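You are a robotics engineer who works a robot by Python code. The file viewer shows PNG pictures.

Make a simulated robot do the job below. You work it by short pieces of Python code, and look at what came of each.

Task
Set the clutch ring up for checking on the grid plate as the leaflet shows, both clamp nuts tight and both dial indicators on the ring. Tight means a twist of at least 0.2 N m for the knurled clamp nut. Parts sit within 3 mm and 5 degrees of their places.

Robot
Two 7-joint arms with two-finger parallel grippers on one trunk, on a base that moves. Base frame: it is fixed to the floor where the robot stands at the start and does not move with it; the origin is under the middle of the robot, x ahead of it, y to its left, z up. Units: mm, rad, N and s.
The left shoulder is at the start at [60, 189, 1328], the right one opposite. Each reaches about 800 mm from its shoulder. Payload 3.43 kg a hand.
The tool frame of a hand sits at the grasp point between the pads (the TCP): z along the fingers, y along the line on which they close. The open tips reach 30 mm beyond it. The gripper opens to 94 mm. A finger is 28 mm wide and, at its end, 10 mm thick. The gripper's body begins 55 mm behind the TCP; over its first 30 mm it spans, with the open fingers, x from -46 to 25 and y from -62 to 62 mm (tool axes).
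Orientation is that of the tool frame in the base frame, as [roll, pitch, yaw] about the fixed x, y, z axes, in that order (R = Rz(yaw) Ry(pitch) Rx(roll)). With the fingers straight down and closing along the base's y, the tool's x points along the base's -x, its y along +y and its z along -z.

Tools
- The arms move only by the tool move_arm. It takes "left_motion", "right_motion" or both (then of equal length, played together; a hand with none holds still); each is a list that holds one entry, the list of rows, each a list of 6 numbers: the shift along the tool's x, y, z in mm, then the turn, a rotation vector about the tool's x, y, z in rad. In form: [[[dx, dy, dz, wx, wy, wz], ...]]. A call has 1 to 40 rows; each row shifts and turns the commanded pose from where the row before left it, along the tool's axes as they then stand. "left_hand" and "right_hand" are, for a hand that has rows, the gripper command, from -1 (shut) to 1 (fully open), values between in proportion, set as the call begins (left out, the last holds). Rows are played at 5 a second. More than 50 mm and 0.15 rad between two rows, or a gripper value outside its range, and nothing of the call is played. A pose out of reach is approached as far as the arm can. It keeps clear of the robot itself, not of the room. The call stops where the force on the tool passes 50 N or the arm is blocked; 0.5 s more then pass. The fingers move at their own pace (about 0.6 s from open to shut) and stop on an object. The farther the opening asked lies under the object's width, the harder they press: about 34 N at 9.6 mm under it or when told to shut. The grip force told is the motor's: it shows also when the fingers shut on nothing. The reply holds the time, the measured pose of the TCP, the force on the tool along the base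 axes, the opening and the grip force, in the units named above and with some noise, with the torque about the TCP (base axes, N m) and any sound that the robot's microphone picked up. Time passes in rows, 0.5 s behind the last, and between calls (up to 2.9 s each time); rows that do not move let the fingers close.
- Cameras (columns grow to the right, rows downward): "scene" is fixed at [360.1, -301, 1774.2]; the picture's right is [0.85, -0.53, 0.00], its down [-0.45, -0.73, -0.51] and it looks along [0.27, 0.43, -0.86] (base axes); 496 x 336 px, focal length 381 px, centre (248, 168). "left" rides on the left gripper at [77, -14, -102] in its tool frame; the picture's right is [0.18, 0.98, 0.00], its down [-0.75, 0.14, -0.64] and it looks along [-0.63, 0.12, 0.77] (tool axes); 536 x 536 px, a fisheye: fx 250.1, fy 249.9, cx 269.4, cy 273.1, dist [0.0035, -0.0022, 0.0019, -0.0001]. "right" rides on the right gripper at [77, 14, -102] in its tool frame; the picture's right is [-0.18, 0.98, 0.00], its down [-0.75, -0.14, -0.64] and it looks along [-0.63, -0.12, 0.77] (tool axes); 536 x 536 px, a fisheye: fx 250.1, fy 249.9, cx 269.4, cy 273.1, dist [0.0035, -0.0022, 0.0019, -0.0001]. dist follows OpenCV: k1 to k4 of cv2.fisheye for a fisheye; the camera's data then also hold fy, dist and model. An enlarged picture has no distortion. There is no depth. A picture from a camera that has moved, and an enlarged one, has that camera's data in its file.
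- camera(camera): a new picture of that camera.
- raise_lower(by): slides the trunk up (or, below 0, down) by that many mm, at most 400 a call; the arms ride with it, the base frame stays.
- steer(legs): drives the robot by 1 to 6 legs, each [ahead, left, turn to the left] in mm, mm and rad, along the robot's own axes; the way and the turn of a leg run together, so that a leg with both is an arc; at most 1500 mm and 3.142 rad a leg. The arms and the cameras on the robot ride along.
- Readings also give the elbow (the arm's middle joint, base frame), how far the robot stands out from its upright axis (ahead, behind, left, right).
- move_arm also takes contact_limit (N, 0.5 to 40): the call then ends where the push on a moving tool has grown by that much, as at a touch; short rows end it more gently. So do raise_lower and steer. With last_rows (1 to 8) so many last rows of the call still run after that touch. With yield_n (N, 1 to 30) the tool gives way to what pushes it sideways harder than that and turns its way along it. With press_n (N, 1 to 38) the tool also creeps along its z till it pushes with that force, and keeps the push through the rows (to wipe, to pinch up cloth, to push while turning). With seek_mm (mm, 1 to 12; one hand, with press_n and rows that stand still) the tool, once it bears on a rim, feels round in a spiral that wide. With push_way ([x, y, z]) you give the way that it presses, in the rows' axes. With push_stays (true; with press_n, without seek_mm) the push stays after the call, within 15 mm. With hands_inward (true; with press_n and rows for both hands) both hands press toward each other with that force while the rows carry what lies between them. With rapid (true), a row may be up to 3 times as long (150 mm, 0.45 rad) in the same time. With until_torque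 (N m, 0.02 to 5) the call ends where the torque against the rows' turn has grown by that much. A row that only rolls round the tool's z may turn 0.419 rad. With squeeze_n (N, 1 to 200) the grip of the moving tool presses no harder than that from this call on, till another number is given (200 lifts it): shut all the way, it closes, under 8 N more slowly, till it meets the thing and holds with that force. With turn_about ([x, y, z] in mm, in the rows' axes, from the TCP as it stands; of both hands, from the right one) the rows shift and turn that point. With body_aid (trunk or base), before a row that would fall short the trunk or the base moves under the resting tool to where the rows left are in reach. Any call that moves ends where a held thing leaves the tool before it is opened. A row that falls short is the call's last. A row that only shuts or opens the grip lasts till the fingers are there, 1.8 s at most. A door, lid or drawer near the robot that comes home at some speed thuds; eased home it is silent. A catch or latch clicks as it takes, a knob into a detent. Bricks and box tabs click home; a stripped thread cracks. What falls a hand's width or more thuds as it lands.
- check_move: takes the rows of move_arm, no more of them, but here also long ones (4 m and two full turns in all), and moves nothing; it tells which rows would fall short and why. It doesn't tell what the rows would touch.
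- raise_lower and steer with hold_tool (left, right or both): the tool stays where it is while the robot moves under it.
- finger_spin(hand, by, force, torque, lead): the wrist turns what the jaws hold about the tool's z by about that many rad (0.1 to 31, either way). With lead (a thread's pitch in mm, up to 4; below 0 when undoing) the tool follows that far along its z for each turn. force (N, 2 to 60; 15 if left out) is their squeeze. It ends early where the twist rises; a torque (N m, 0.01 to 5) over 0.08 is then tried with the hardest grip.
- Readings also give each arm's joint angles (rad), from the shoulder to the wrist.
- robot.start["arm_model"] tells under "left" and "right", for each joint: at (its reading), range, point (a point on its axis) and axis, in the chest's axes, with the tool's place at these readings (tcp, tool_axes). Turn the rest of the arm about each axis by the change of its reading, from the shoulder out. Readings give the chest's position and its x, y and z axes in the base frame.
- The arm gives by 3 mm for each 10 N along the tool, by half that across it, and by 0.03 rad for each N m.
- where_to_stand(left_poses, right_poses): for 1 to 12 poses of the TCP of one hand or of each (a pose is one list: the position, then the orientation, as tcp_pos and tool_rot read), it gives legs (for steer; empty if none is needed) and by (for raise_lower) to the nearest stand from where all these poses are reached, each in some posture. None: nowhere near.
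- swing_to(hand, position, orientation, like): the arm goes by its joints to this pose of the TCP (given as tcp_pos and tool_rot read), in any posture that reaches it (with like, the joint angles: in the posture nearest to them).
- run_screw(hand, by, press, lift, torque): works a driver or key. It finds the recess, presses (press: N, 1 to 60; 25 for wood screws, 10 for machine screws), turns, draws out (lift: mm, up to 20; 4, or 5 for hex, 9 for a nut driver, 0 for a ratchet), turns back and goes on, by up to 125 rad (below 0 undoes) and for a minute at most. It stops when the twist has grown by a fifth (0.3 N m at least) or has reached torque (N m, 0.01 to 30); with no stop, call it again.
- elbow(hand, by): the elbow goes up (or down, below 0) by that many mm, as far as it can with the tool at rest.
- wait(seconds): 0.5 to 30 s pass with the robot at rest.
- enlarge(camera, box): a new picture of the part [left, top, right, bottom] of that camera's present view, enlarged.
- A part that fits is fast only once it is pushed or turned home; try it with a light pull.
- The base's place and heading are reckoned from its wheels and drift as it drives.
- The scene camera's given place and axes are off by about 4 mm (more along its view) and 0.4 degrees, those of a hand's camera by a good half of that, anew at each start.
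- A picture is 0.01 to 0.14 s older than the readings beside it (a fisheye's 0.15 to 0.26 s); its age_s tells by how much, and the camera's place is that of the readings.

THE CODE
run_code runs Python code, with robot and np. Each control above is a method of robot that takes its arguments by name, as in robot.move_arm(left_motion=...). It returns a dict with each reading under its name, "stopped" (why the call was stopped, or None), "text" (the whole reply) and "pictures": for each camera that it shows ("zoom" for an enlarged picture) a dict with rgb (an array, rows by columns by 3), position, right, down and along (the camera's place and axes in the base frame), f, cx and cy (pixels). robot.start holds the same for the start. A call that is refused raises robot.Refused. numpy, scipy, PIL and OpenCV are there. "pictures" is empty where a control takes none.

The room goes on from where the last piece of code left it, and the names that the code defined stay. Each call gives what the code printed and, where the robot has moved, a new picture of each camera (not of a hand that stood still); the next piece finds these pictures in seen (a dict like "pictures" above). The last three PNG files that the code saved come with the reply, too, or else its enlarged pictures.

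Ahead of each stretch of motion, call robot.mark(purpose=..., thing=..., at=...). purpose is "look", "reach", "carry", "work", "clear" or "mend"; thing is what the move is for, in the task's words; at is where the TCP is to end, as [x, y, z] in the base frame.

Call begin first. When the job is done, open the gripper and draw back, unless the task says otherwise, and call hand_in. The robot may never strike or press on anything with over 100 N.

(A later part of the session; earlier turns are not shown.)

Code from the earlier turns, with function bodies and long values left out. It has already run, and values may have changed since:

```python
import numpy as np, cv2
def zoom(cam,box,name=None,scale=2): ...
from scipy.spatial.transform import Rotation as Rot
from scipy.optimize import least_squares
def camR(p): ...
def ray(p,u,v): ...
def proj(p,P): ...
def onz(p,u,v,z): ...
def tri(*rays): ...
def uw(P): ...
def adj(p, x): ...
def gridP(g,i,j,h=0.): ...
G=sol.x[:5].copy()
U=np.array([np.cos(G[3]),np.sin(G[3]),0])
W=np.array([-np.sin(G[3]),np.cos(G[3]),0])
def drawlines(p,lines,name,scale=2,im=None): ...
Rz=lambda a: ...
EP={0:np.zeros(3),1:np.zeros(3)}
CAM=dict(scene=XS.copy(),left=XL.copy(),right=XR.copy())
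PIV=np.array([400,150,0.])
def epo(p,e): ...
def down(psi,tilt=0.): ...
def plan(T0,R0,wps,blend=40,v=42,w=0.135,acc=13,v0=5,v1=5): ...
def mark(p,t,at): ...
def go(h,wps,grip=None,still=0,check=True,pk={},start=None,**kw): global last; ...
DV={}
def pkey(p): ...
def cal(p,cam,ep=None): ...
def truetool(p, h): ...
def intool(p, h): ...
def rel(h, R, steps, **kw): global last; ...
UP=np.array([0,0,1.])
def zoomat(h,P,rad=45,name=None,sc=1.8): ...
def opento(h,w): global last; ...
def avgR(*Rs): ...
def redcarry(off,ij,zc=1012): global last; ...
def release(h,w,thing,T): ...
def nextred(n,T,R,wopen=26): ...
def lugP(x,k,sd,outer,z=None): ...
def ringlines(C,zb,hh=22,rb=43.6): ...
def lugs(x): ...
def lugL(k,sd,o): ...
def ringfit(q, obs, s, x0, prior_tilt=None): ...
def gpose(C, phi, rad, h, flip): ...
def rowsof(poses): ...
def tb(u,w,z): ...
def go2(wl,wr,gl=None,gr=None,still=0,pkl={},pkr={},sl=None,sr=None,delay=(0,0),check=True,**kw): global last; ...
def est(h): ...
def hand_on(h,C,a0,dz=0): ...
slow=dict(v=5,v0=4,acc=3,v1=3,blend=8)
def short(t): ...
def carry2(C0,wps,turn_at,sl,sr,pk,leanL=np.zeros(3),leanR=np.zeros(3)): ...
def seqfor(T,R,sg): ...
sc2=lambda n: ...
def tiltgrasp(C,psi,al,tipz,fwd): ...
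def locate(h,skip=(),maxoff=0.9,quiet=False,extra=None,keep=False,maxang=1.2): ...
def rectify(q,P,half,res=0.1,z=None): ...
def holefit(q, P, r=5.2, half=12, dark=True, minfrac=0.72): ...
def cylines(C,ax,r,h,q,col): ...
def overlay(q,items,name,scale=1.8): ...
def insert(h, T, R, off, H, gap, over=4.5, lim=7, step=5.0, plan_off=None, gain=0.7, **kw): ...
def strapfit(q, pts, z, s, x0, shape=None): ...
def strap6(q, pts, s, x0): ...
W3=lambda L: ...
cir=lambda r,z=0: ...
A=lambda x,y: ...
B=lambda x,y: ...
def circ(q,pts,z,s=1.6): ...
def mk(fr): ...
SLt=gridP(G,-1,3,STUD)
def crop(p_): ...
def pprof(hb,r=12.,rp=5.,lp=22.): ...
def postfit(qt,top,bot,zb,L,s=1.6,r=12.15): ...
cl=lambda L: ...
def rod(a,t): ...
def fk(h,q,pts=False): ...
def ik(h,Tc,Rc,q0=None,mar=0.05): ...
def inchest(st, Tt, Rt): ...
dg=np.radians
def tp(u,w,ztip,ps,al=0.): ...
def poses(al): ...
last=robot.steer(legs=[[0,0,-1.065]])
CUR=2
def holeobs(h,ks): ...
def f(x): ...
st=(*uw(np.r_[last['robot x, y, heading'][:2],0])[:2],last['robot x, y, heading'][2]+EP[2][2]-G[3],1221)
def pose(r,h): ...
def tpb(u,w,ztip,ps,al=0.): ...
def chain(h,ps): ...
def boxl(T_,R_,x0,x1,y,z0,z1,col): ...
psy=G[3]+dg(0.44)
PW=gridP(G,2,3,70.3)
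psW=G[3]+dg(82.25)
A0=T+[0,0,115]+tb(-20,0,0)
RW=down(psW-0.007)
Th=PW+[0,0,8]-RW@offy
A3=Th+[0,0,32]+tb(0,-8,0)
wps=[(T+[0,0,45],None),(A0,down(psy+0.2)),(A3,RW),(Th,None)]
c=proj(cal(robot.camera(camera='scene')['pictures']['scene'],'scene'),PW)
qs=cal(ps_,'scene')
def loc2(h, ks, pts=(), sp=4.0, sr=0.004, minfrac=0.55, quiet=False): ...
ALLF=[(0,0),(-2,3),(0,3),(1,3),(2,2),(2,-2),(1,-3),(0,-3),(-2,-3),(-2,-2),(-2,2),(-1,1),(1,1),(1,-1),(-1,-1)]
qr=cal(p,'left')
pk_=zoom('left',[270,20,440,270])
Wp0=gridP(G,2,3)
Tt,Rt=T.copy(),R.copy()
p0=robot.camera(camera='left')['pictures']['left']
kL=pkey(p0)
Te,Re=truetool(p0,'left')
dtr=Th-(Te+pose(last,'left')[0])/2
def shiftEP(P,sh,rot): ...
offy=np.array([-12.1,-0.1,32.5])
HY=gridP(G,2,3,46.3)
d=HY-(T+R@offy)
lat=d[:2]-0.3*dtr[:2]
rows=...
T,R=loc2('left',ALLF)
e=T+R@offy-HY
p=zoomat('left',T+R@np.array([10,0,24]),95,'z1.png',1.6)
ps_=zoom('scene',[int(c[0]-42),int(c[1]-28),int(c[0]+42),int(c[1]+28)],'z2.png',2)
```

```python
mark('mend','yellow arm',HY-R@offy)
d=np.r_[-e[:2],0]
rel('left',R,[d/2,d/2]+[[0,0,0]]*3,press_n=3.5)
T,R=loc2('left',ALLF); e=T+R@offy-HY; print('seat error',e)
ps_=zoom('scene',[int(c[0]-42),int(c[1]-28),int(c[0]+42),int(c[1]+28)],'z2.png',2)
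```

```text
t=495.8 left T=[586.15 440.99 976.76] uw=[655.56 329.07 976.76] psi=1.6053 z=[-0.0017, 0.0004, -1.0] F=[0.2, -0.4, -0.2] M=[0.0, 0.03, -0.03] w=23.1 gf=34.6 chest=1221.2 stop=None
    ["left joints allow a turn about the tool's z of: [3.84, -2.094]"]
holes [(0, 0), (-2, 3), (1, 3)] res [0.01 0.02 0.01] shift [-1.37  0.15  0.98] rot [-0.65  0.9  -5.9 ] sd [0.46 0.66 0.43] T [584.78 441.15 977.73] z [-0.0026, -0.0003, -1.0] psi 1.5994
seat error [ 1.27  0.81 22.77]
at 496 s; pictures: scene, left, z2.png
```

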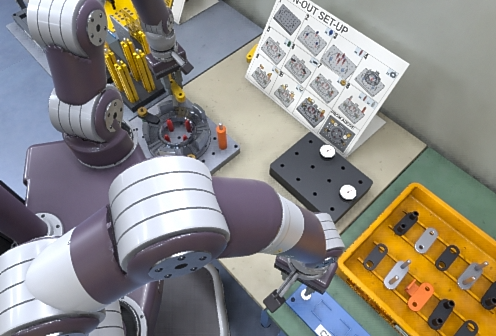

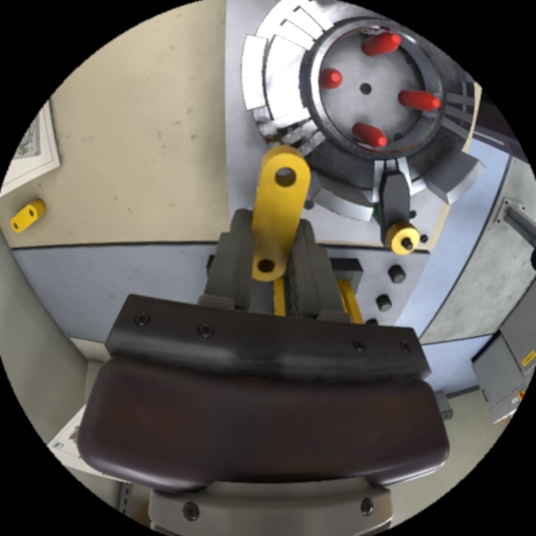

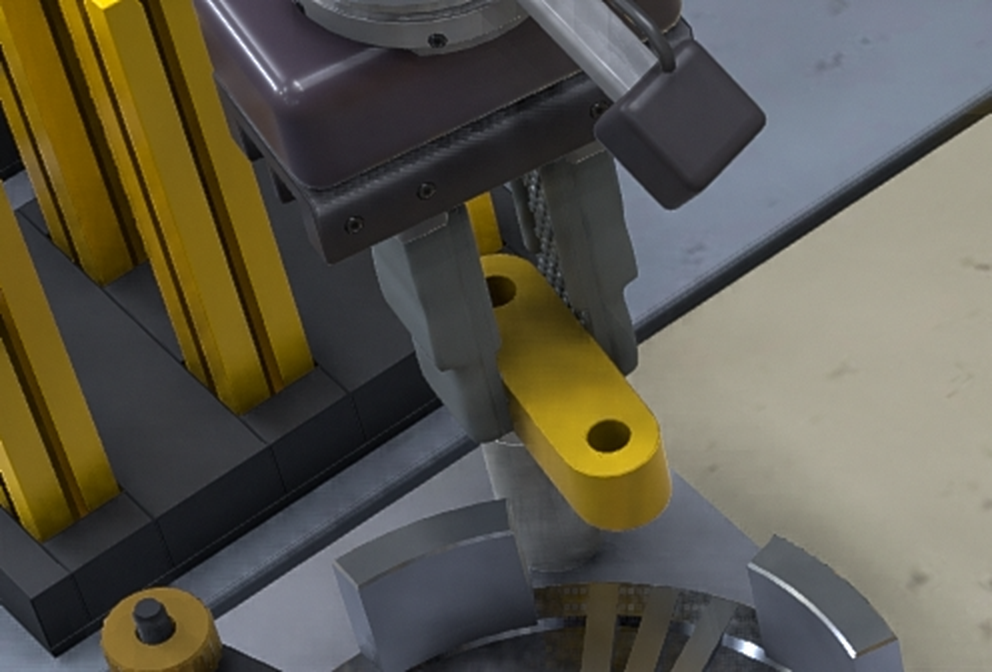

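```python
mark('carry','yellow arm',HY-R@offy)
rel('left',R,[[-0.4,-0.3,-2.5],[-0.4,-0.3,-4],[0,0,-5],[0,0,-5],[0,0,-4],[0,0,-3],[0,0,-2],[0,0,-1.5]],contact_limit=7)
T,R=loc2('left',ALLF); e=T+R@offy-HY; print('seat error',e)
p=zoomat('left',T+R@np.array([10,0,24]),95,'z1.png',1.6)
ps_=zoom('scene',[int(c[0]-42),int(c[1]-28),int(c[0]+42),int(c[1]+28)],'z2.png',2)
```

```text
t=497.7 left T=[585.74 439.9  957.37] uw=[654.97 328.07 957.37] psi=1.6036 z=[-0.0039, 0.0001, -1.0] F=[-0.7, -0.3, -0.4] M=[-0.03, 0.03, 0.03] w=23.1 gf=34.1 chest=1221.1 stop=stopped in row 7 (left hand): the force on the tool changed by as much as was asked; the commanded pose now lies on the row's line, as far along as the tool got
    ["left joints allow a turn about the tool's z of: [3.84, -2.094]", "stopped in row 7 (left hand): the force on the tool changed by as much as was asked; the commanded pose now lies on the row's line, as far along as the tool got"]
holes [(0, 0), (1, 3)] res [0.01 0.01] shift [-1.44  0.54 -0.38] rot [-0.94  0.42 -2.89] sd [0.75 0.76 0.42] T [584.31 440.44 956.99] z [-0.0043, -0.0008, -1.0] psi 1.6007
seat error [0.73 0.09 2.02]
at 498 s; pictures: scene, left, z1.png, z2.png
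```

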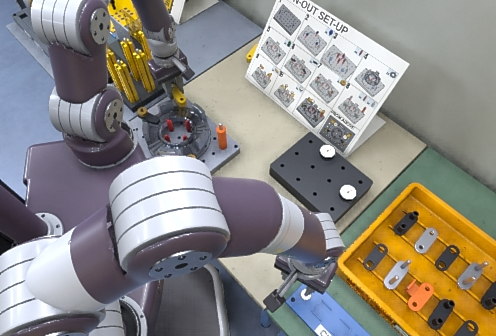

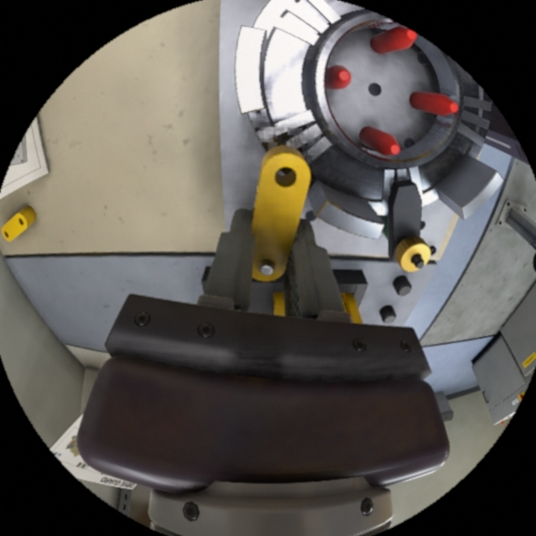

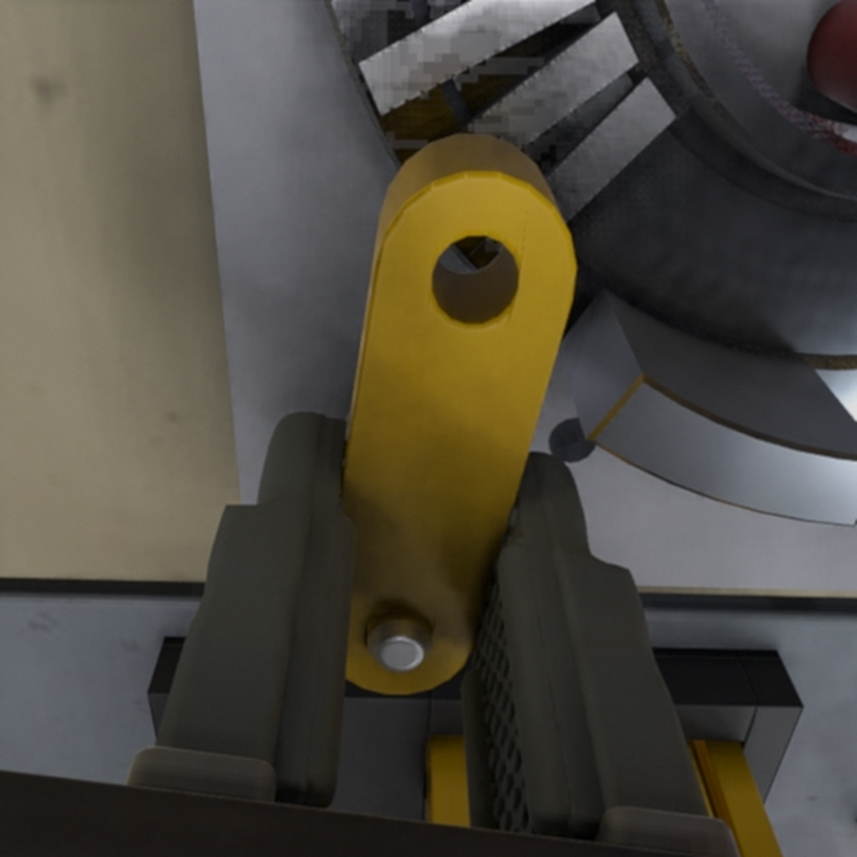

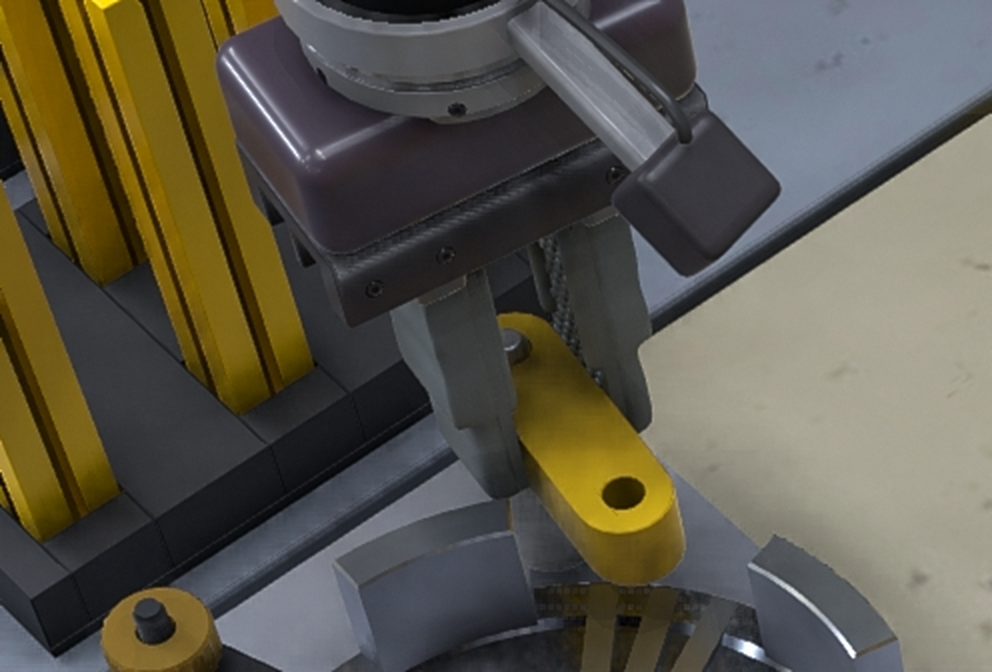

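```python
qt=intool(p,'left')
X,e_=tri(ray(qt,402.5/1.6,652.5/1.6),(np.array([-12.3,-0.1,0]),UP)); print('pin top in tool',X,e_)
hn=[(432,281),(519,281),(478,236),(472,325)]; hf=[(364,637),(432,637),(399,611),(396,662)]
a,b=circ(qt,hn,12.6)[0],circ(qt,hf,12.6)[0]; dv_=R@np.r_[(a-b)[:2],0]; print(a,b,'dir',np.degrees(np.arctan2(dv_[1],dv_[0])-G[3]))
DLh=T+R@np.r_[a[:2],12.6]; print('dial hole',uw(DLh),(uw(DLh)-uw(gridP(G,0,0)))[:2]/G[4])
# the far arm and the leaflet from here
pa=zoom('left',[0,150,110,260],'z2.png',1.8); qa=cal(pa,'left')
```

```text
pin top in tool [-12.23   0.28   9.14] [np.float64(0.3832489926819985), np.float64(0.3832489926819983)]
[42.5  -0.33  5.15] [-12.13   0.     5.17] dir -98.24230803093542
dial hole [647.57 286.78 944.42] [1.8 1.5]
at 498 s; pictures: z2.png
```

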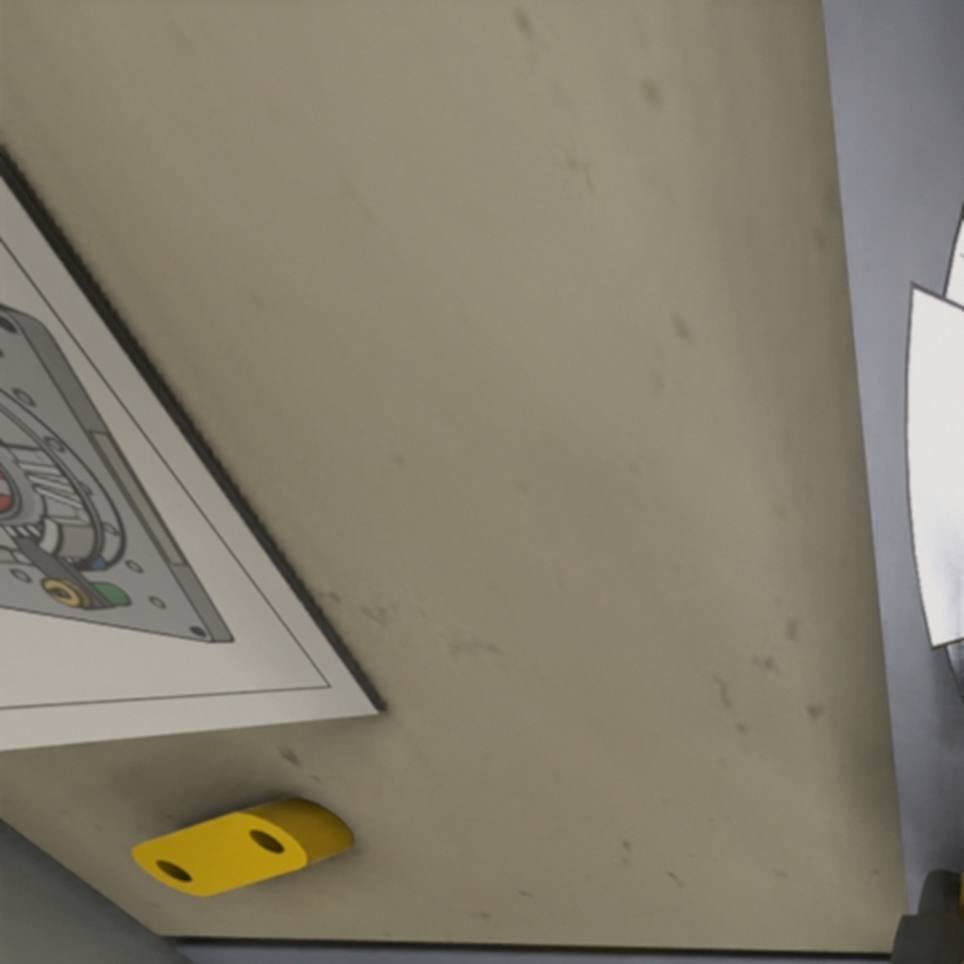

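```python
def boxpts(x0,x1,y0,y1,z0,z1,n=4.):
    g=[np.linspace(a,b,max(2,int(abs(b-a)/n)+1)) for a,b in ((x0,x1),(y0,y1),(z0,z1))]; P=np.stack(np.meshgrid(*g,indexing='ij'),-1).reshape(-1,3)
    return P[(P[:,0]==g[0][0])|(P[:,0]==g[0][-1])|(P[:,1]==g[1][0])|(P[:,1]==g[1][-1])|(P[:,2]==g[2][0])|(P[:,2]==g[2][-1])]
def handpts(w,h='left'):
    sy=-14 if h=='left' else 14; a=np.linspace(0,6.28,40)
    L=[boxpts(-24,25,-48.5,48.5,-105,-55),boxpts(-46,-24,-28,28,-112,-70),boxpts(62,108,sy-20,sy+20,-130,-85)]
    for s_ in (-1,1): L+=[boxpts(-14,14,s_*w/2,s_*(w/2+11),0,30),boxpts(-14,14,s_*w/2,s_*(w/2+16),-55,0)]
    L+=[np.c_[r*np.cos(a),r*np.sin(a),0*a+z] for z,r in ((-110,37),(-125,37),(-140,40),(-160,45),(-180,55),(-205,60),(-230,60))]
    return np.concatenate(L)
def clear(T_,R_,w,h='left'):
    P=T_+handpts(w,h)@R_.T; Q=np.c_[P@U,P@W,P[:,2]]; a=np.array([889,851.]); dl=np.array([151,257.]); Ll=np.linalg.norm(dl); dl/=Ll
    s_=np.clip((Q[:,[0,2]]-a)@dl,0,Ll); C=np.c_[a[0]+s_*dl[0],np.clip(Q[:,1],-130,291),a[1]+s_*dl[1]]
    Cb=np.clip(Q,[557,425,850],[705,520,1050])
    return np.linalg.norm(Q-C,axis=1).min(),np.linalg.norm(Q-Cb,axis=1).min(),Q[:,2].min()
print([uw(onz(qa,(u+.5)/1.8,(v+.5)/1.8,869.8)) for u,v in ((266,842),(174,870))],uw(onz(qa,379/1.8,713/1.8,852)))
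Y2=[tb(956.1,335.3,869.8),tb(1009,350,869.8)]; f2=(Y2[1]-Y2[0])/np.linalg.norm(Y2[1]-Y2[0]); l2=np.cross(UP,f2); ps2y=np.arctan2(f2[1],f2[0]); print(np.degrees(ps2y-G[3]))
def y2pose(al,lat,fw=12,dpsi=0,ztip=856.5):
    R_=down(ps2y+dg(dpsi),dg(al)); return np.r_[(Y2[0]+fw*f2+lat*l2)[:2],ztip]-30*R_[:,2],R_
for al in (6,8,11):
    for lat,w_,fw in ((16,66,12),(20,74,12),(20,74,20),(24,82,16)):
        P=y2pose(al,lat,fw); q_,e_=ik('left',*inchest((st[0]+2,st[1]-3,st[2],st[3]),uw(P[0]),Rz(-G[3])@P[1]),mar=0.02)
        print(al,lat,fw,np.round(clear(*P,w_),1),np.round(clear(P[0]+[0,0,40],P[1],w_),1)[0],q_,round(e_,1))
```

```text
[array([955.87, 335.51, 869.8 ]), array([1007.37,  349.55,  869.8 ])] [891.48 289.47 852.  ]
15.529697014043133
6 16 12 [  7.1 168.9 855. ] 10.0 [ 0.88  1.66 -0.22  0.64  0.01  0.94 -0.05] 2.4
6 20 12 [ 10.9 165.8 855. ] 10.0 [ 0.88  1.66 -0.22  0.64  0.01  0.94 -0.06] 2.5
6 20 20 [ 12.7 171.  855. ] 11.9 [ 0.88  1.68 -0.22  0.61  0.01  0.94 -0.06] 7.2
6 24 16 [ 15.7 165.4 855. ] 10.9 [ 0.89  1.67 -0.22  0.63  0.01  0.94 -0.06] 5.0
8 16 12 [  6.4 165.8 854.6] 9.5 [ 0.88  1.51  0.07  0.53  0.01  0.9  -0.05] 0.0
8 20 12 [ 10.3 162.6 854.6] 9.5 [ 0.88  1.51  0.06  0.53  0.01  0.9  -0.06] 0.0
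8 20 20 [ 12.  167.7 854.6] 11.2 [ 0.88  1.69 -0.22  0.59  0.01  0.94 -0.06] 1.0
8 24 16 [ 15.  162.  854.6] 10.4 [ 0.89  1.59 -0.06  0.55  0.01  0.92 -0.07] 0.0
11 16 12 [  5.4 161.4 853.8] 8.8 [ 0.88  1.41  0.02  0.86  0.01  0.64 -0.06] 6.8
11 20 12 [  9.4 158.2 853.8] 8.8 [ 0.89  1.56 -0.23  0.9   0.02  0.72 -0.07] 0.0
11 20 20 [ 10.9 163.  853.8] 10.3 [ 0.89  1.43  0.01  0.82  0.02  0.65 -0.06] 9.8
11 24 16 [ 13.4 157.4 853.8] 9.6 [ 0.89  1.57 -0.19  0.83  0.02  0.75 -0.07] 0.0
at 498 s; pictures: none, as the robot has not moved
```

```python
T,R=opento('left',36) if mark('clear','yellow arm',T+[0,0,55]) is None else None
T,R=loc2('left',ALLF); R=avgR(R,pose(last,'left')[1]); 
Tg,Rg=y2pose(10.5,22,14); Th=Tg+[0,0,40]+5*l2
wps=[(T+[0,0,52],None),(tb(800,352,1012),down(G[3]+dg(32),dg(6))),(Th+tb(-35,4,55),Rg),(Th,None)]
pk_=dict(blend=[24,50,40]); rows,X=plan(T,R,wps,**pk_)
Tc,Rc=T.copy(),R.copy(); out=[]
for r_ in rows:
    Tc=Tc+Rc@np.array(r_[:3]); Rc=Rc@Rot.from_rotvec(r_[3:]).as_matrix(); out.append(np.r_[uw(Tc),clear(Tc,Rc,78)])
print(np.round(out,0)); print(robot.check_move(left_motion=[rows])['text'])
```

```text
t=499.3 left T=[585.64 440.89 957.47] uw=[655.04 329.06 957.47] psi=1.6034 z=[-0.0032, 0.0029, -1.0] F=[-1.0, -0.2, 0.2] M=[0.0, 0.0, 0.03] w=36.4 gf=0.1 chest=1221.2 stop=None
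    ["left joints allow a turn about the tool's z of: [3.84, -2.094]"]
holes [(0, 0), (1, 3)] res [0.01 0.01] shift [-1.08 -0.29 -0.54] rot [-1.36  0.4  -3.6 ] sd [0.75 0.75 0.42] T [584.56 440.61 956.93] z [-0.0035, 0.0015, -1.0] psi 1.5998
[[ 654.  329.  968.  207.   46.  938.]
 [ 654.  329.  991.  218.   48.  961.]
 [ 670.  332. 1008.  213.   52.  978.]
 [ 691.  335. 1010.  195.   49.  979.]
 [ 712.  338. 1010.  178.   47.  979.]
 [ 734.  342. 1011.  161.   40.  979.]
 [ 755.  345. 1011.  144.   38.  980.]
 [ 776.  348. 1011.  128.   50.  979.]
 [ 798.  351. 1009.  112.   60.  978.]
 [ 836.  357. 1003.   81.   90.  971.]
 [ 875.  362.  993.   50.  117.  961.]
 [ 913.  365.  979.   31.  124.  946.]
 [ 938.  366.  955.   19.  139.  923.]
 [ 951.  364.  935.   16.  149.  903.]
 [ 957.  364.  926.   14.  155.  894.]]
every row is in reach
at 499 s; pictures: scene, left, 1618_zoom.png, 1619_zoom.png, 1620_zoom.png
```

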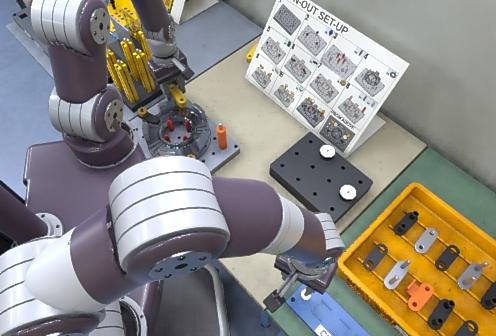

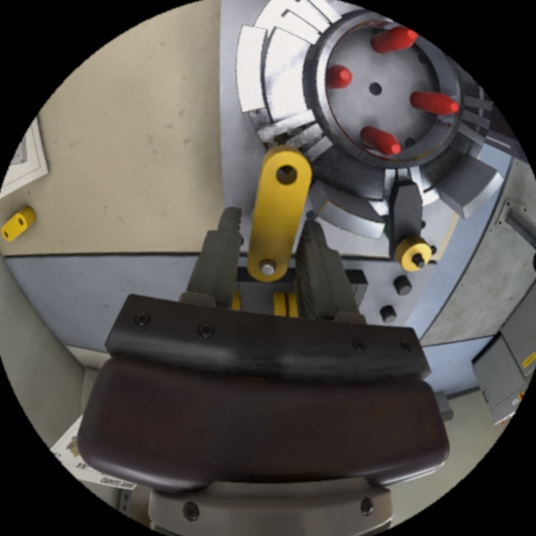

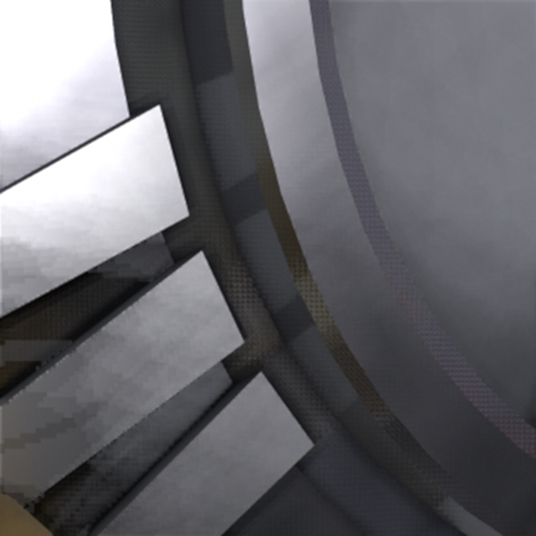

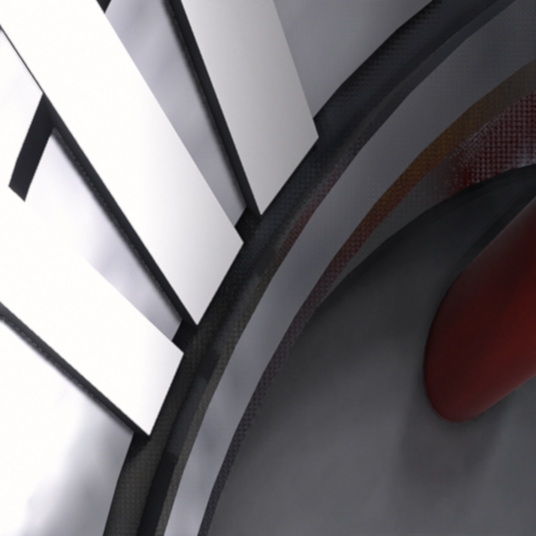

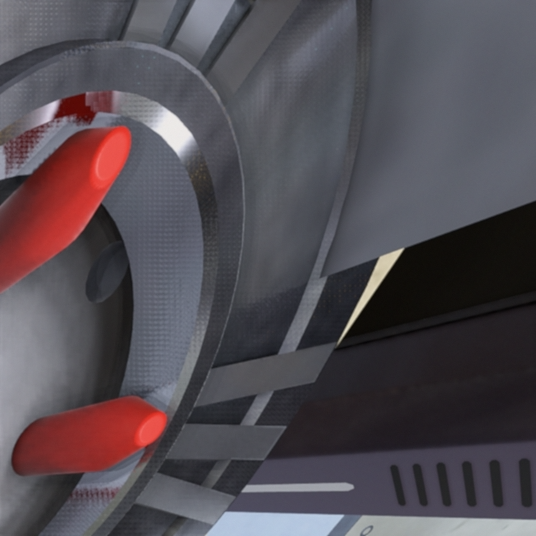

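```python
mark('reach','yellow arm',Tg)
T,R=go('left',wps,still=3,start=(T,R),pk=pk_); print(last['left_joint angles'])
p=zoomat('left',(Y2[0]+Y2[1])/2,85,'z1.png',1.6)
ps_=zoom('scene',[190,10,290,90],'z2.png',2)
```

```text
t=503.0 left T=[876.82 528.02 925.62] uw=[957.11 362.72 925.62] psi=0.4480 z=[0.1672, 0.0821, -0.9825] F=[0.3, 0.1, -0.3] M=[-0.06, -0.02, 0.01] w=36.4 gf=0.0 chest=1221.6 stop=None
    ["left joints allow a turn about the tool's z of: [2.793, -2.967]"]
[0.901, 1.299, 0.113, 0.766, 0.014, 0.773, -0.08]
at 503 s; pictures: scene, left, z1.png, z2.png
```

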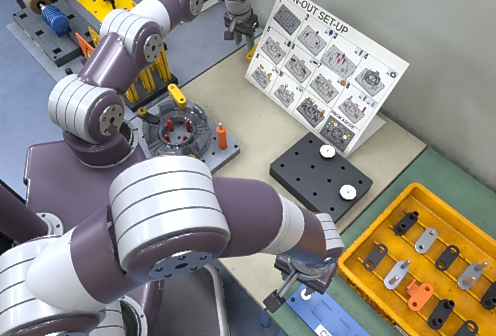

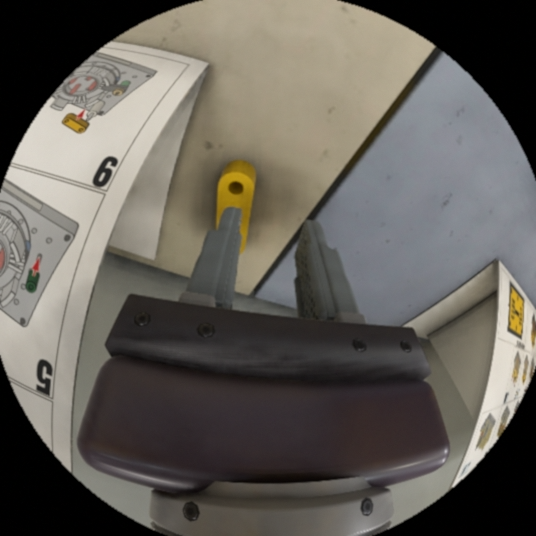

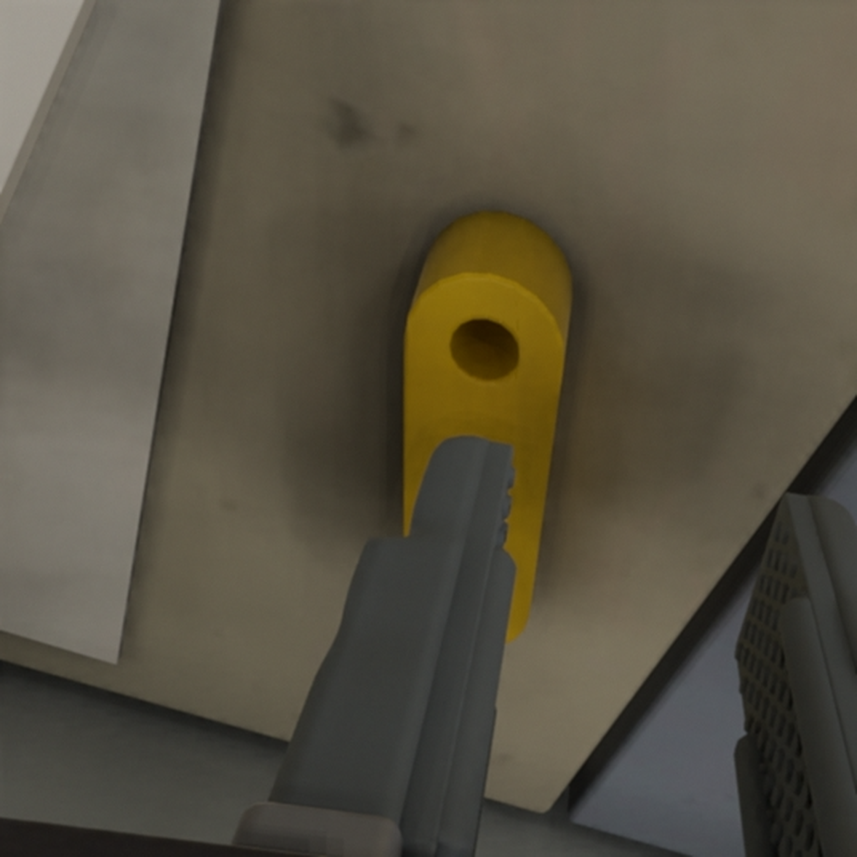

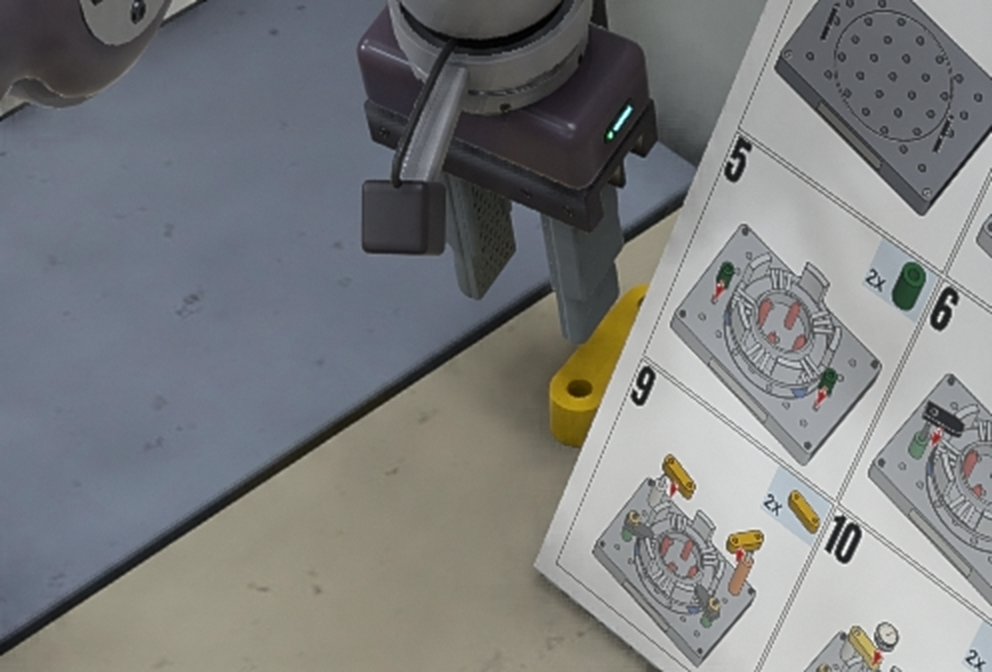

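```python
q=cal(p,'left'); T,R=truetool(p,'left')
hn=[(450,348),(520,350),(483,318),(487,380)]
for z in (868,870,872):
    a=circ(q,hn,z)[0]; side=[uw(onz(q,(u+.5)/1.6,(v+.5)/1.6,z)) for u,v in ((565,350),(530,610),(405,330),(404,520))]
    print(z,uw(np.r_[a[:2],z]),a[2],'dirs',[np.degrees(np.arctan2(*(side[i+1]-side[i])[1::-1])) for i in (0,2)],'width',(side[0]-side[2])@uw(l2))
print('leaflet base edge',[uw(onz(q,u/1.6,v/1.6,852.5)) for u,v in ((218,5),(118,662))],'bench edge',uw(onz(q,850/1.6,405/1.6,850)))
X,e=tri(ray(q,485.5/1.6,349.5/1.6),ray(cal(ps_,'scene'),579.5/2,389.5/2)); print(uw(X),e)
```

```text
868 [958.58 336.44 868.  ] 5.264722139928758 dirs [np.float64(15.993360748721503), np.float64(15.89004227179587)] width 24.063051379615185
870 [957.33 336.25 870.  ] 5.1913893183410496 dirs [np.float64(15.993360748721516), np.float64(15.890042271795735)] width 23.72787482010585
872 [956.09 336.06 872.  ] 5.118056496753264 dirs [np.float64(15.993360748721484), np.float64(15.890042271795823)] width 23.392698260596507
leaflet base edge [array([936.58, 289.16, 852.5 ]), array([1081.46,  288.49,  852.5 ])] bench edge [950.7  399.66 850.  ]
[957.61 336.4  868.3 ] [np.float64(0.5669966074704429), np.float64(0.566996607470511)]
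at 503 s; pictures: none, as the robot has not moved
```

```python
Y2[0]=tb(957.6,336.3,869.6); ps2y=G[3]+dg(15.8); f2=np.array([np.cos(ps2y),np.sin(ps2y),0]); l2=np.cross(UP,f2)
Tg,Rg=y2pose(10.5,20,14,ztip=857); print(clear(Tg,Rg,76)); d=Tg-T; print(uw(d))
mark('reach','yellow arm',Tg)
T,R=go('left',[(T+d*[0.8,0.8,0.45],Rg),(Tg,None)],grip=76,still=1,start=(T,R),pk=dict(slow,v=6),contact_limit=4)
p=zoomat('left',(Y2[0]+Y2[1])/2,100,'z1.png',1.6)
ps_=zoom('scene',[190,10,290,90],'z2.png',2)
```

```text
(np.float64(10.68688849024561), np.float64(161.0390971281262), np.float64(854.4487026431099))
[  3.26  -4.85 -39.12]
t=505.3 left T=[881.2  524.43 888.22] uw=[960.77 358.41 888.22] psi=0.4567 z=[0.1645, 0.0847, -0.9827] F=[0.6, -1.7, 0.6] M=[-0.02, 0.01, 0.0] w=76.3 gf=0.1 chest=1221.6 stop=None
    ["left joints allow a turn about the tool's z of: [2.967, -2.967]"]
at 505 s; pictures: scene, left, z1.png, z2.png
```

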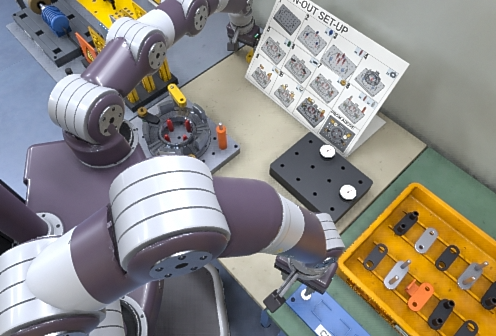

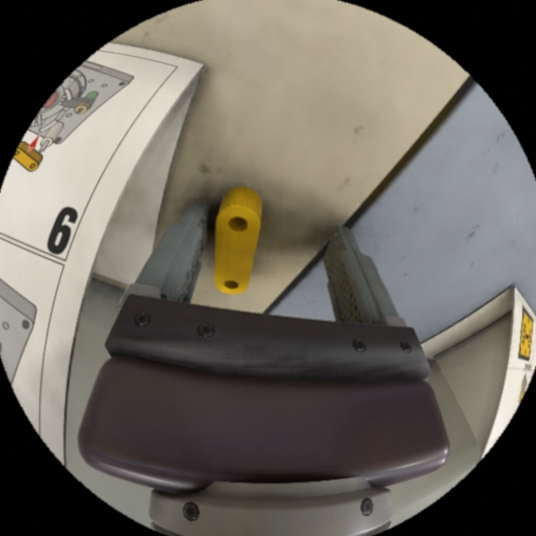

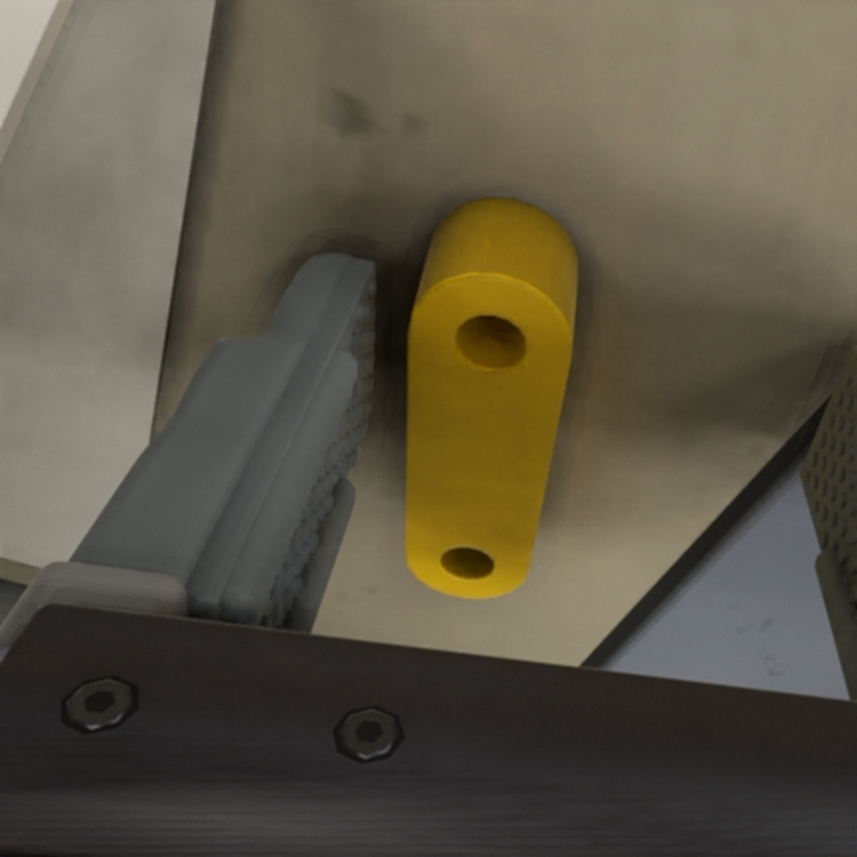

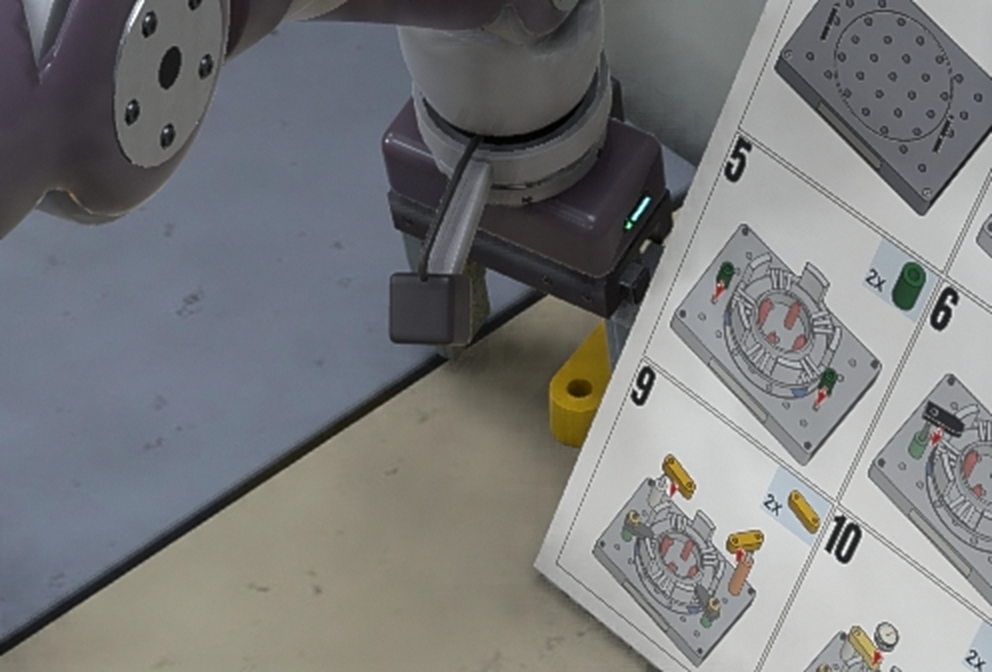

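```python
q=cal(p,'left'); T,R=truetool(p,'left')
hn=[(456,342),(526,343),(489,315),(493,369)]; hf=[(441,562),(494,564),(467,547),(468,579)]
for z in (868,870,872):
    a,b=circ(q,hn,z)[0],circ(q,hf,z)[0]; A_=np.r_[a[:2],z]; print(z,uw(A_),np.linalg.norm((a-b)[:2]),np.degrees(np.arctan2(*(b-a)[1::-1])-G[3]),'tip fwd',(T+30*R[:,2]-A_)@f2,'lat',(T-A_)@l2,'tip z',(T+30*R[:,2])[2])
d=4*f2+[0,0,-1.0]
rel('left',R,[d/2,d/2]+[[0,0,0]]*3,left_hand=-1)
T,R=est('left')
p=zoomat('left',T+R@np.array([-5,0,18]),95,'z1.png',1.6)
```

```text
868 [960.49 338.09 868.  ] 56.97933786216466 15.897276339549474 tip fwd 11.350743531842786 lat 19.467688864383604 tip z 858.7380072667165
870 [958.85 337.71 870.  ] 55.907123811067876 15.897276338757242 tip fwd 13.036326548040169 lat 19.389603733602247 tip z 858.7380072667165
872 [957.2  337.33 872.  ] 54.83490975997117 15.897276337927767 tip fwd 14.72190956423479 lat 19.311518602816296 tip z 858.7380072667165
t=506.4 left T=[886.7  526.48 888.03] uw=[966.55 359.44 888.03] psi=0.4573 z=[0.1643, 0.0779, -0.9833] F=[-0.1, 0.2, 0.3] M=[-0.02, 0.05, 0.01] w=23.7 gf=34.1 chest=1221.6 stop=None
    ["left joints allow a turn about the tool's z of: [2.793, -2.967]"]
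at 506 s; pictures: scene, left, z1.png
```

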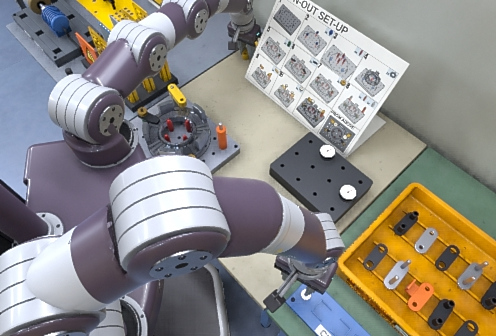

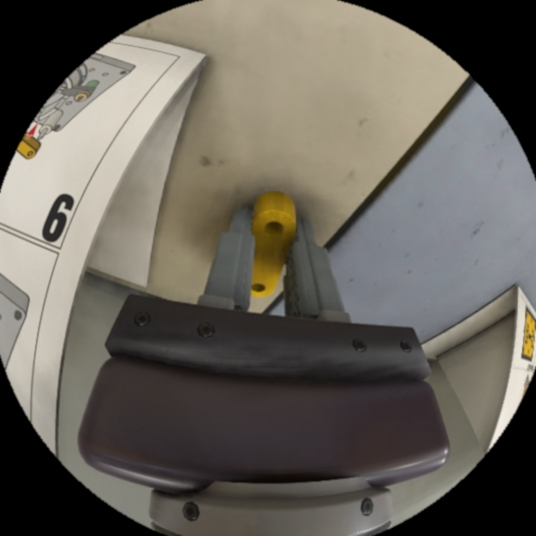

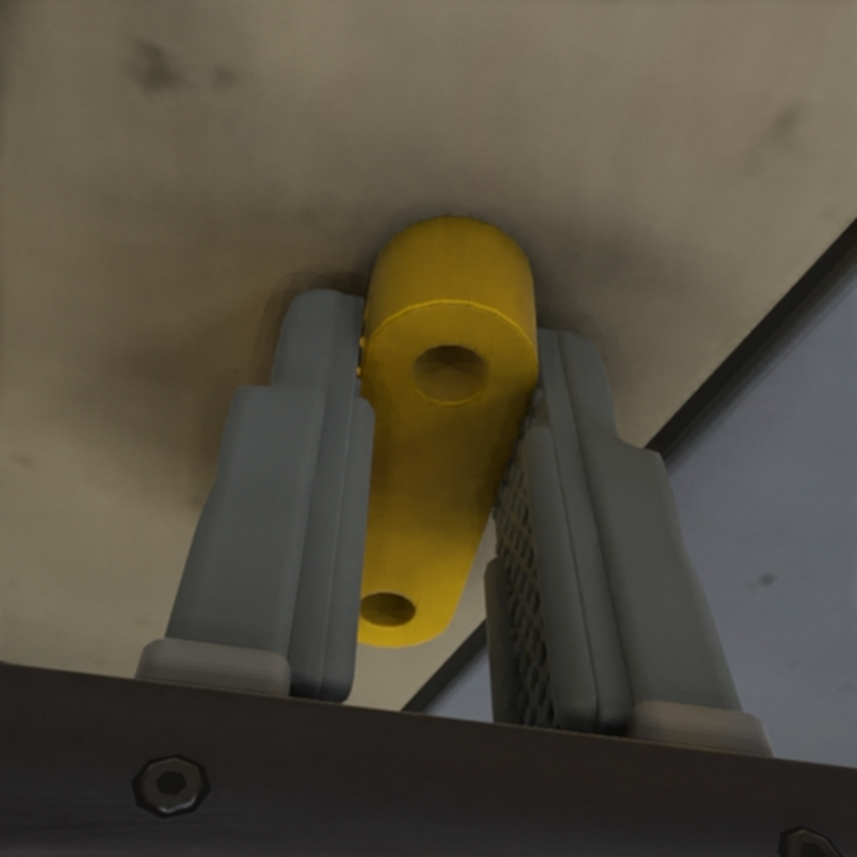

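```python
def armfit(q,C0,M0,h0,h1,top,s=1.6,bot=(),L=55.,tiltsd=0.01):
    # C: centre of hole 0 in the top face; M: x toward hole 1, z up
    def hit(x,pts,dz=0):
        M=M0@Rot.from_rotvec(x[3:6]).as_matrix(); o_=[]
        for u,v in pts:
            o,d=ray(q,(u+.5)/s,(v+.5)/s); o=M.T@(o-x[:3]); d=M.T@d; o_.append((o+d*(dz-o[2])/d[2])[:2])
        return np.array(o_).reshape(-1,2)
    st_=lambda P:np.hypot(P[:,0]-np.clip(P[:,0],0,L),P[:,1])-12
    f=lambda x:np.r_[(np.linalg.norm(hit(x,h0),axis=1)-5.2)/.1,(np.linalg.norm(hit(x,h1)-[L,0],axis=1)-5.2)/.1,st_(hit(x,top))/.15,st_(hit(x,bot,-20))/.2,x[3:5]/tiltsd]
    o=least_squares(f,np.r_[C0,0,0,0],x_scale='jac'); print('hole',o.x[:3],'turn',o.x[3:]*1000,'res',np.round(o.fun,1)); return o.x[:3],M0@Rot.from_rotvec(o.x[3:]).as_matrix()
qt=intool(p,'left'); M0y=R.T@Rz(np.arctan2(-R[0,1],R[1,1]))
Cy,My=armfit(qt,np.array([16,0,20.]),M0y,[(413,373),(488,376),(452,344),(449,405)],[(360,609),(416,611),(388,592),(386,627)],[(452,299),(538,368),(380,322),(395,648),(470,570),(510,450)],bot=[(452,215),(400,232),(505,235)])
offy=Cy-20*My[:,2]; print(offy)
HY=gridP(G,2,-3,82.); PO=gridP(G,2,-3,106.); RO=Rz(G[3]+dg(150.1))@My.T; print(RO[:,2])
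Th=PO+[0,0,8]-RO@offy
def Rarm(a,al=0): return Rz(G[3]+dg(a))@My.T
A1=T+tb(-28,8,62); A2=tb(850,345,1020); A3=Th+[0,0,26]+tb(5,5,0)
wps=[(T+tb(-3,2,22),None),(A1,None),(A2,Rarm(35)),((A2+A3)/2+[0,0,12],Rarm(95)),(A3,RO),(Th,None)]
pk_=dict(blend=[12,35,50,60,24],w=0.145); rows,X=plan(T,R,wps,**pk_)
Tc,Rc=T.copy(),R.copy(); out=[]
for r_ in rows:
    Tc=Tc+Rc@np.array(r_[:3]); Rc=Rc@Rot.from_rotvec(r_[3:]).as_matrix(); out.append(np.r_[uw(Tc),clear(Tc,Rc,24),uw(Tc+Rc@(offy+67*My[:,0]))])
print(np.round(out,0)); print(robot.check_move(left_motion=[rows])['text'])
```

```text
hole [11.28  0.2  16.56] turn [ 2.19 -9.97 -6.2 ] res [-2.3  1.  -0.1  2.9 -2.3 -1.4  0.1  0.6  1.9  0.6  3.3 -0.6 -0.8 -2.8  0.7  0.2 -1.3  0.2 -1. ]
[14.73  0.32 36.26]
[-0.16  0.06 -0.99]
[[ 964.  360.  898.   13.  162.  866. 1021.  376.  860.]
 [ 956.  363.  919.   22.  154.  887. 1013.  379.  882.]
 [ 936.  365.  948.   35.  137.  915.  993.  381.  910.]
 [ 906.  359.  975.   53.  136.  942.  961.  382.  937.]
 [ 875.  351.  999.   69.  125.  967.  926.  380.  961.]
 [ 848.  336. 1017.   89.  112.  985.  895.  372.  978.]
 [ 833.  325. 1024.  101.  115.  992.  875.  367.  985.]
 [ 820.  313. 1029.  113.  117.  997.  855.  359.  991.]
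 [ 807.  299. 1033.  125.  119. 1001.  835.  350.  995.]
 [ 794.  285. 1037.  138.  128. 1005.  815.  340.  998.]
 [ 781.  271. 1040.  153.  142. 1008.  794.  328. 1002.]
 [ 768.  257. 1044.  167.  153. 1011.  773.  316. 1005.]
 [ 754.  243. 1046.  178.  166. 1014.  751.  302. 1008.]
 [ 741.  228. 1048.  191.  181. 1016.  729.  286. 1010.]
 [ 727.  213. 1050.  203.  190. 1018.  708.  269. 1012.]
 [ 713.  198. 1051.  213.  200. 1019.  686.  251. 1013.]
 [ 699.  184. 1052.  215.  212. 1020.  665.  232. 1014.]
 [ 685.  169. 1053.  219.  222. 1021.  645.  211. 1014.]
 [ 671.  154. 1053.  224.  233. 1021.  625.  191. 1015.]
 [ 659.  141. 1051.  229.  243. 1019.  609.  172. 1013.]
 [ 650.  132. 1039.  229.  249. 1007.  599.  161. 1000.]
 [ 648.  129. 1028.  226.  250.  996.  597.  159.  990.]]
every row is in reach
at 506 s; pictures: scene
```

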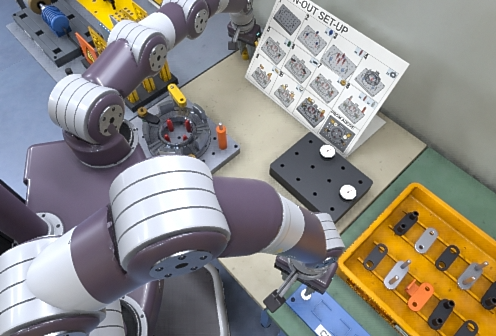

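```python
Cy,My=armfit(qt,np.array([16,0,20.]),M0y,[(413,373),(488,376),(452,344),(449,405)],[(360,609),(416,611),(388,592),(386,627)],[(452,299),(538,368),(380,322),(395,648),(470,570),(510,450)],bot=[(452,215),(400,232),(505,235)],tiltsd=0.002)
offy=Cy-20*My[:,2]; print(offy); RO=Rarm(150.1); Th=PO+[0,0,8]-RO@offy; A3=Th+[0,0,26]+tb(5,5,0)
wps=[(T+tb(-3,2,22),None),(A1,None),(A2,Rarm(35)),((A2+A3)/2+[0,0,12],Rarm(95)),(A3,RO),(Th,None)]
mark('carry','yellow arm',Th-[0,0,32])
T,R=go('left',wps,still=3,start=(T,R),pk=pk_); print(last['left_joint angles'])
Te=(T+pose(last,'left')[0])/2
T,R=loc2('left',ALLF); print('hole bottom rel pin top',T+R@offy-PO,'tracking',Th-Te)
p=zoomat('left',T+R@np.array([-5,0,18]),95,'z1.png',1.6)
c=proj(cal(robot.camera(camera='scene')['pictures']['scene'],'scene'),PO-[0,0,25]); ps_=zoom('scene',[int(c[0]-48),int(c[1]-32),int(c[0]+48),int(c[1]+32)],'z2.png',2); qs=cal(ps_,'scene')
```

```text
hole [11.68  0.08 15.72] turn [ 0.25 -3.34 -5.22] res [-2.8  0.8  0.6  2.  -2.5 -1.5  0.3  1.   2.2  0.2  3.1  0.  -1.1 -3.2 -0.3 -0.7 -2.1  0.1 -1.7]
[15.25  0.16 35.4 ]
t=511.5 left T=[ 612.21  241.03 1026.86] uw=[ 645.45  127.67 1026.86] psi=2.8076 z=[-0.1701, 0.0627, -0.9834] F=[0.4, 0.8, -0.2] M=[-0.02, -0.01, 0.01] w=23.7 gf=34.0 chest=1220.6 stop=None
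    ["left joints allow a turn about the tool's z of: [5.934, 0.0]"]
[0.36, 0.089, 0.716, 1.936, -0.11, 0.576, 2.929]
holes [(0, 0), (2, 2), (2, -2), (0, -3), (-1, 1)] res [0.   0.02 0.02 0.   0.02] shift [-2.01 -0.    0.27] rot [ 1.04 -0.46 -4.63] sd [0.39 0.34 0.22] T [ 610.2   241.03 1027.12] z [-0.1693, 0.0645, -0.9834] psi 2.8030
hole bottom rel pin top [-3.44 -2.02  7.38] tracking [0.89 2.37 0.94]
at 512 s; pictures: scene, left, z1.png, z2.png
```

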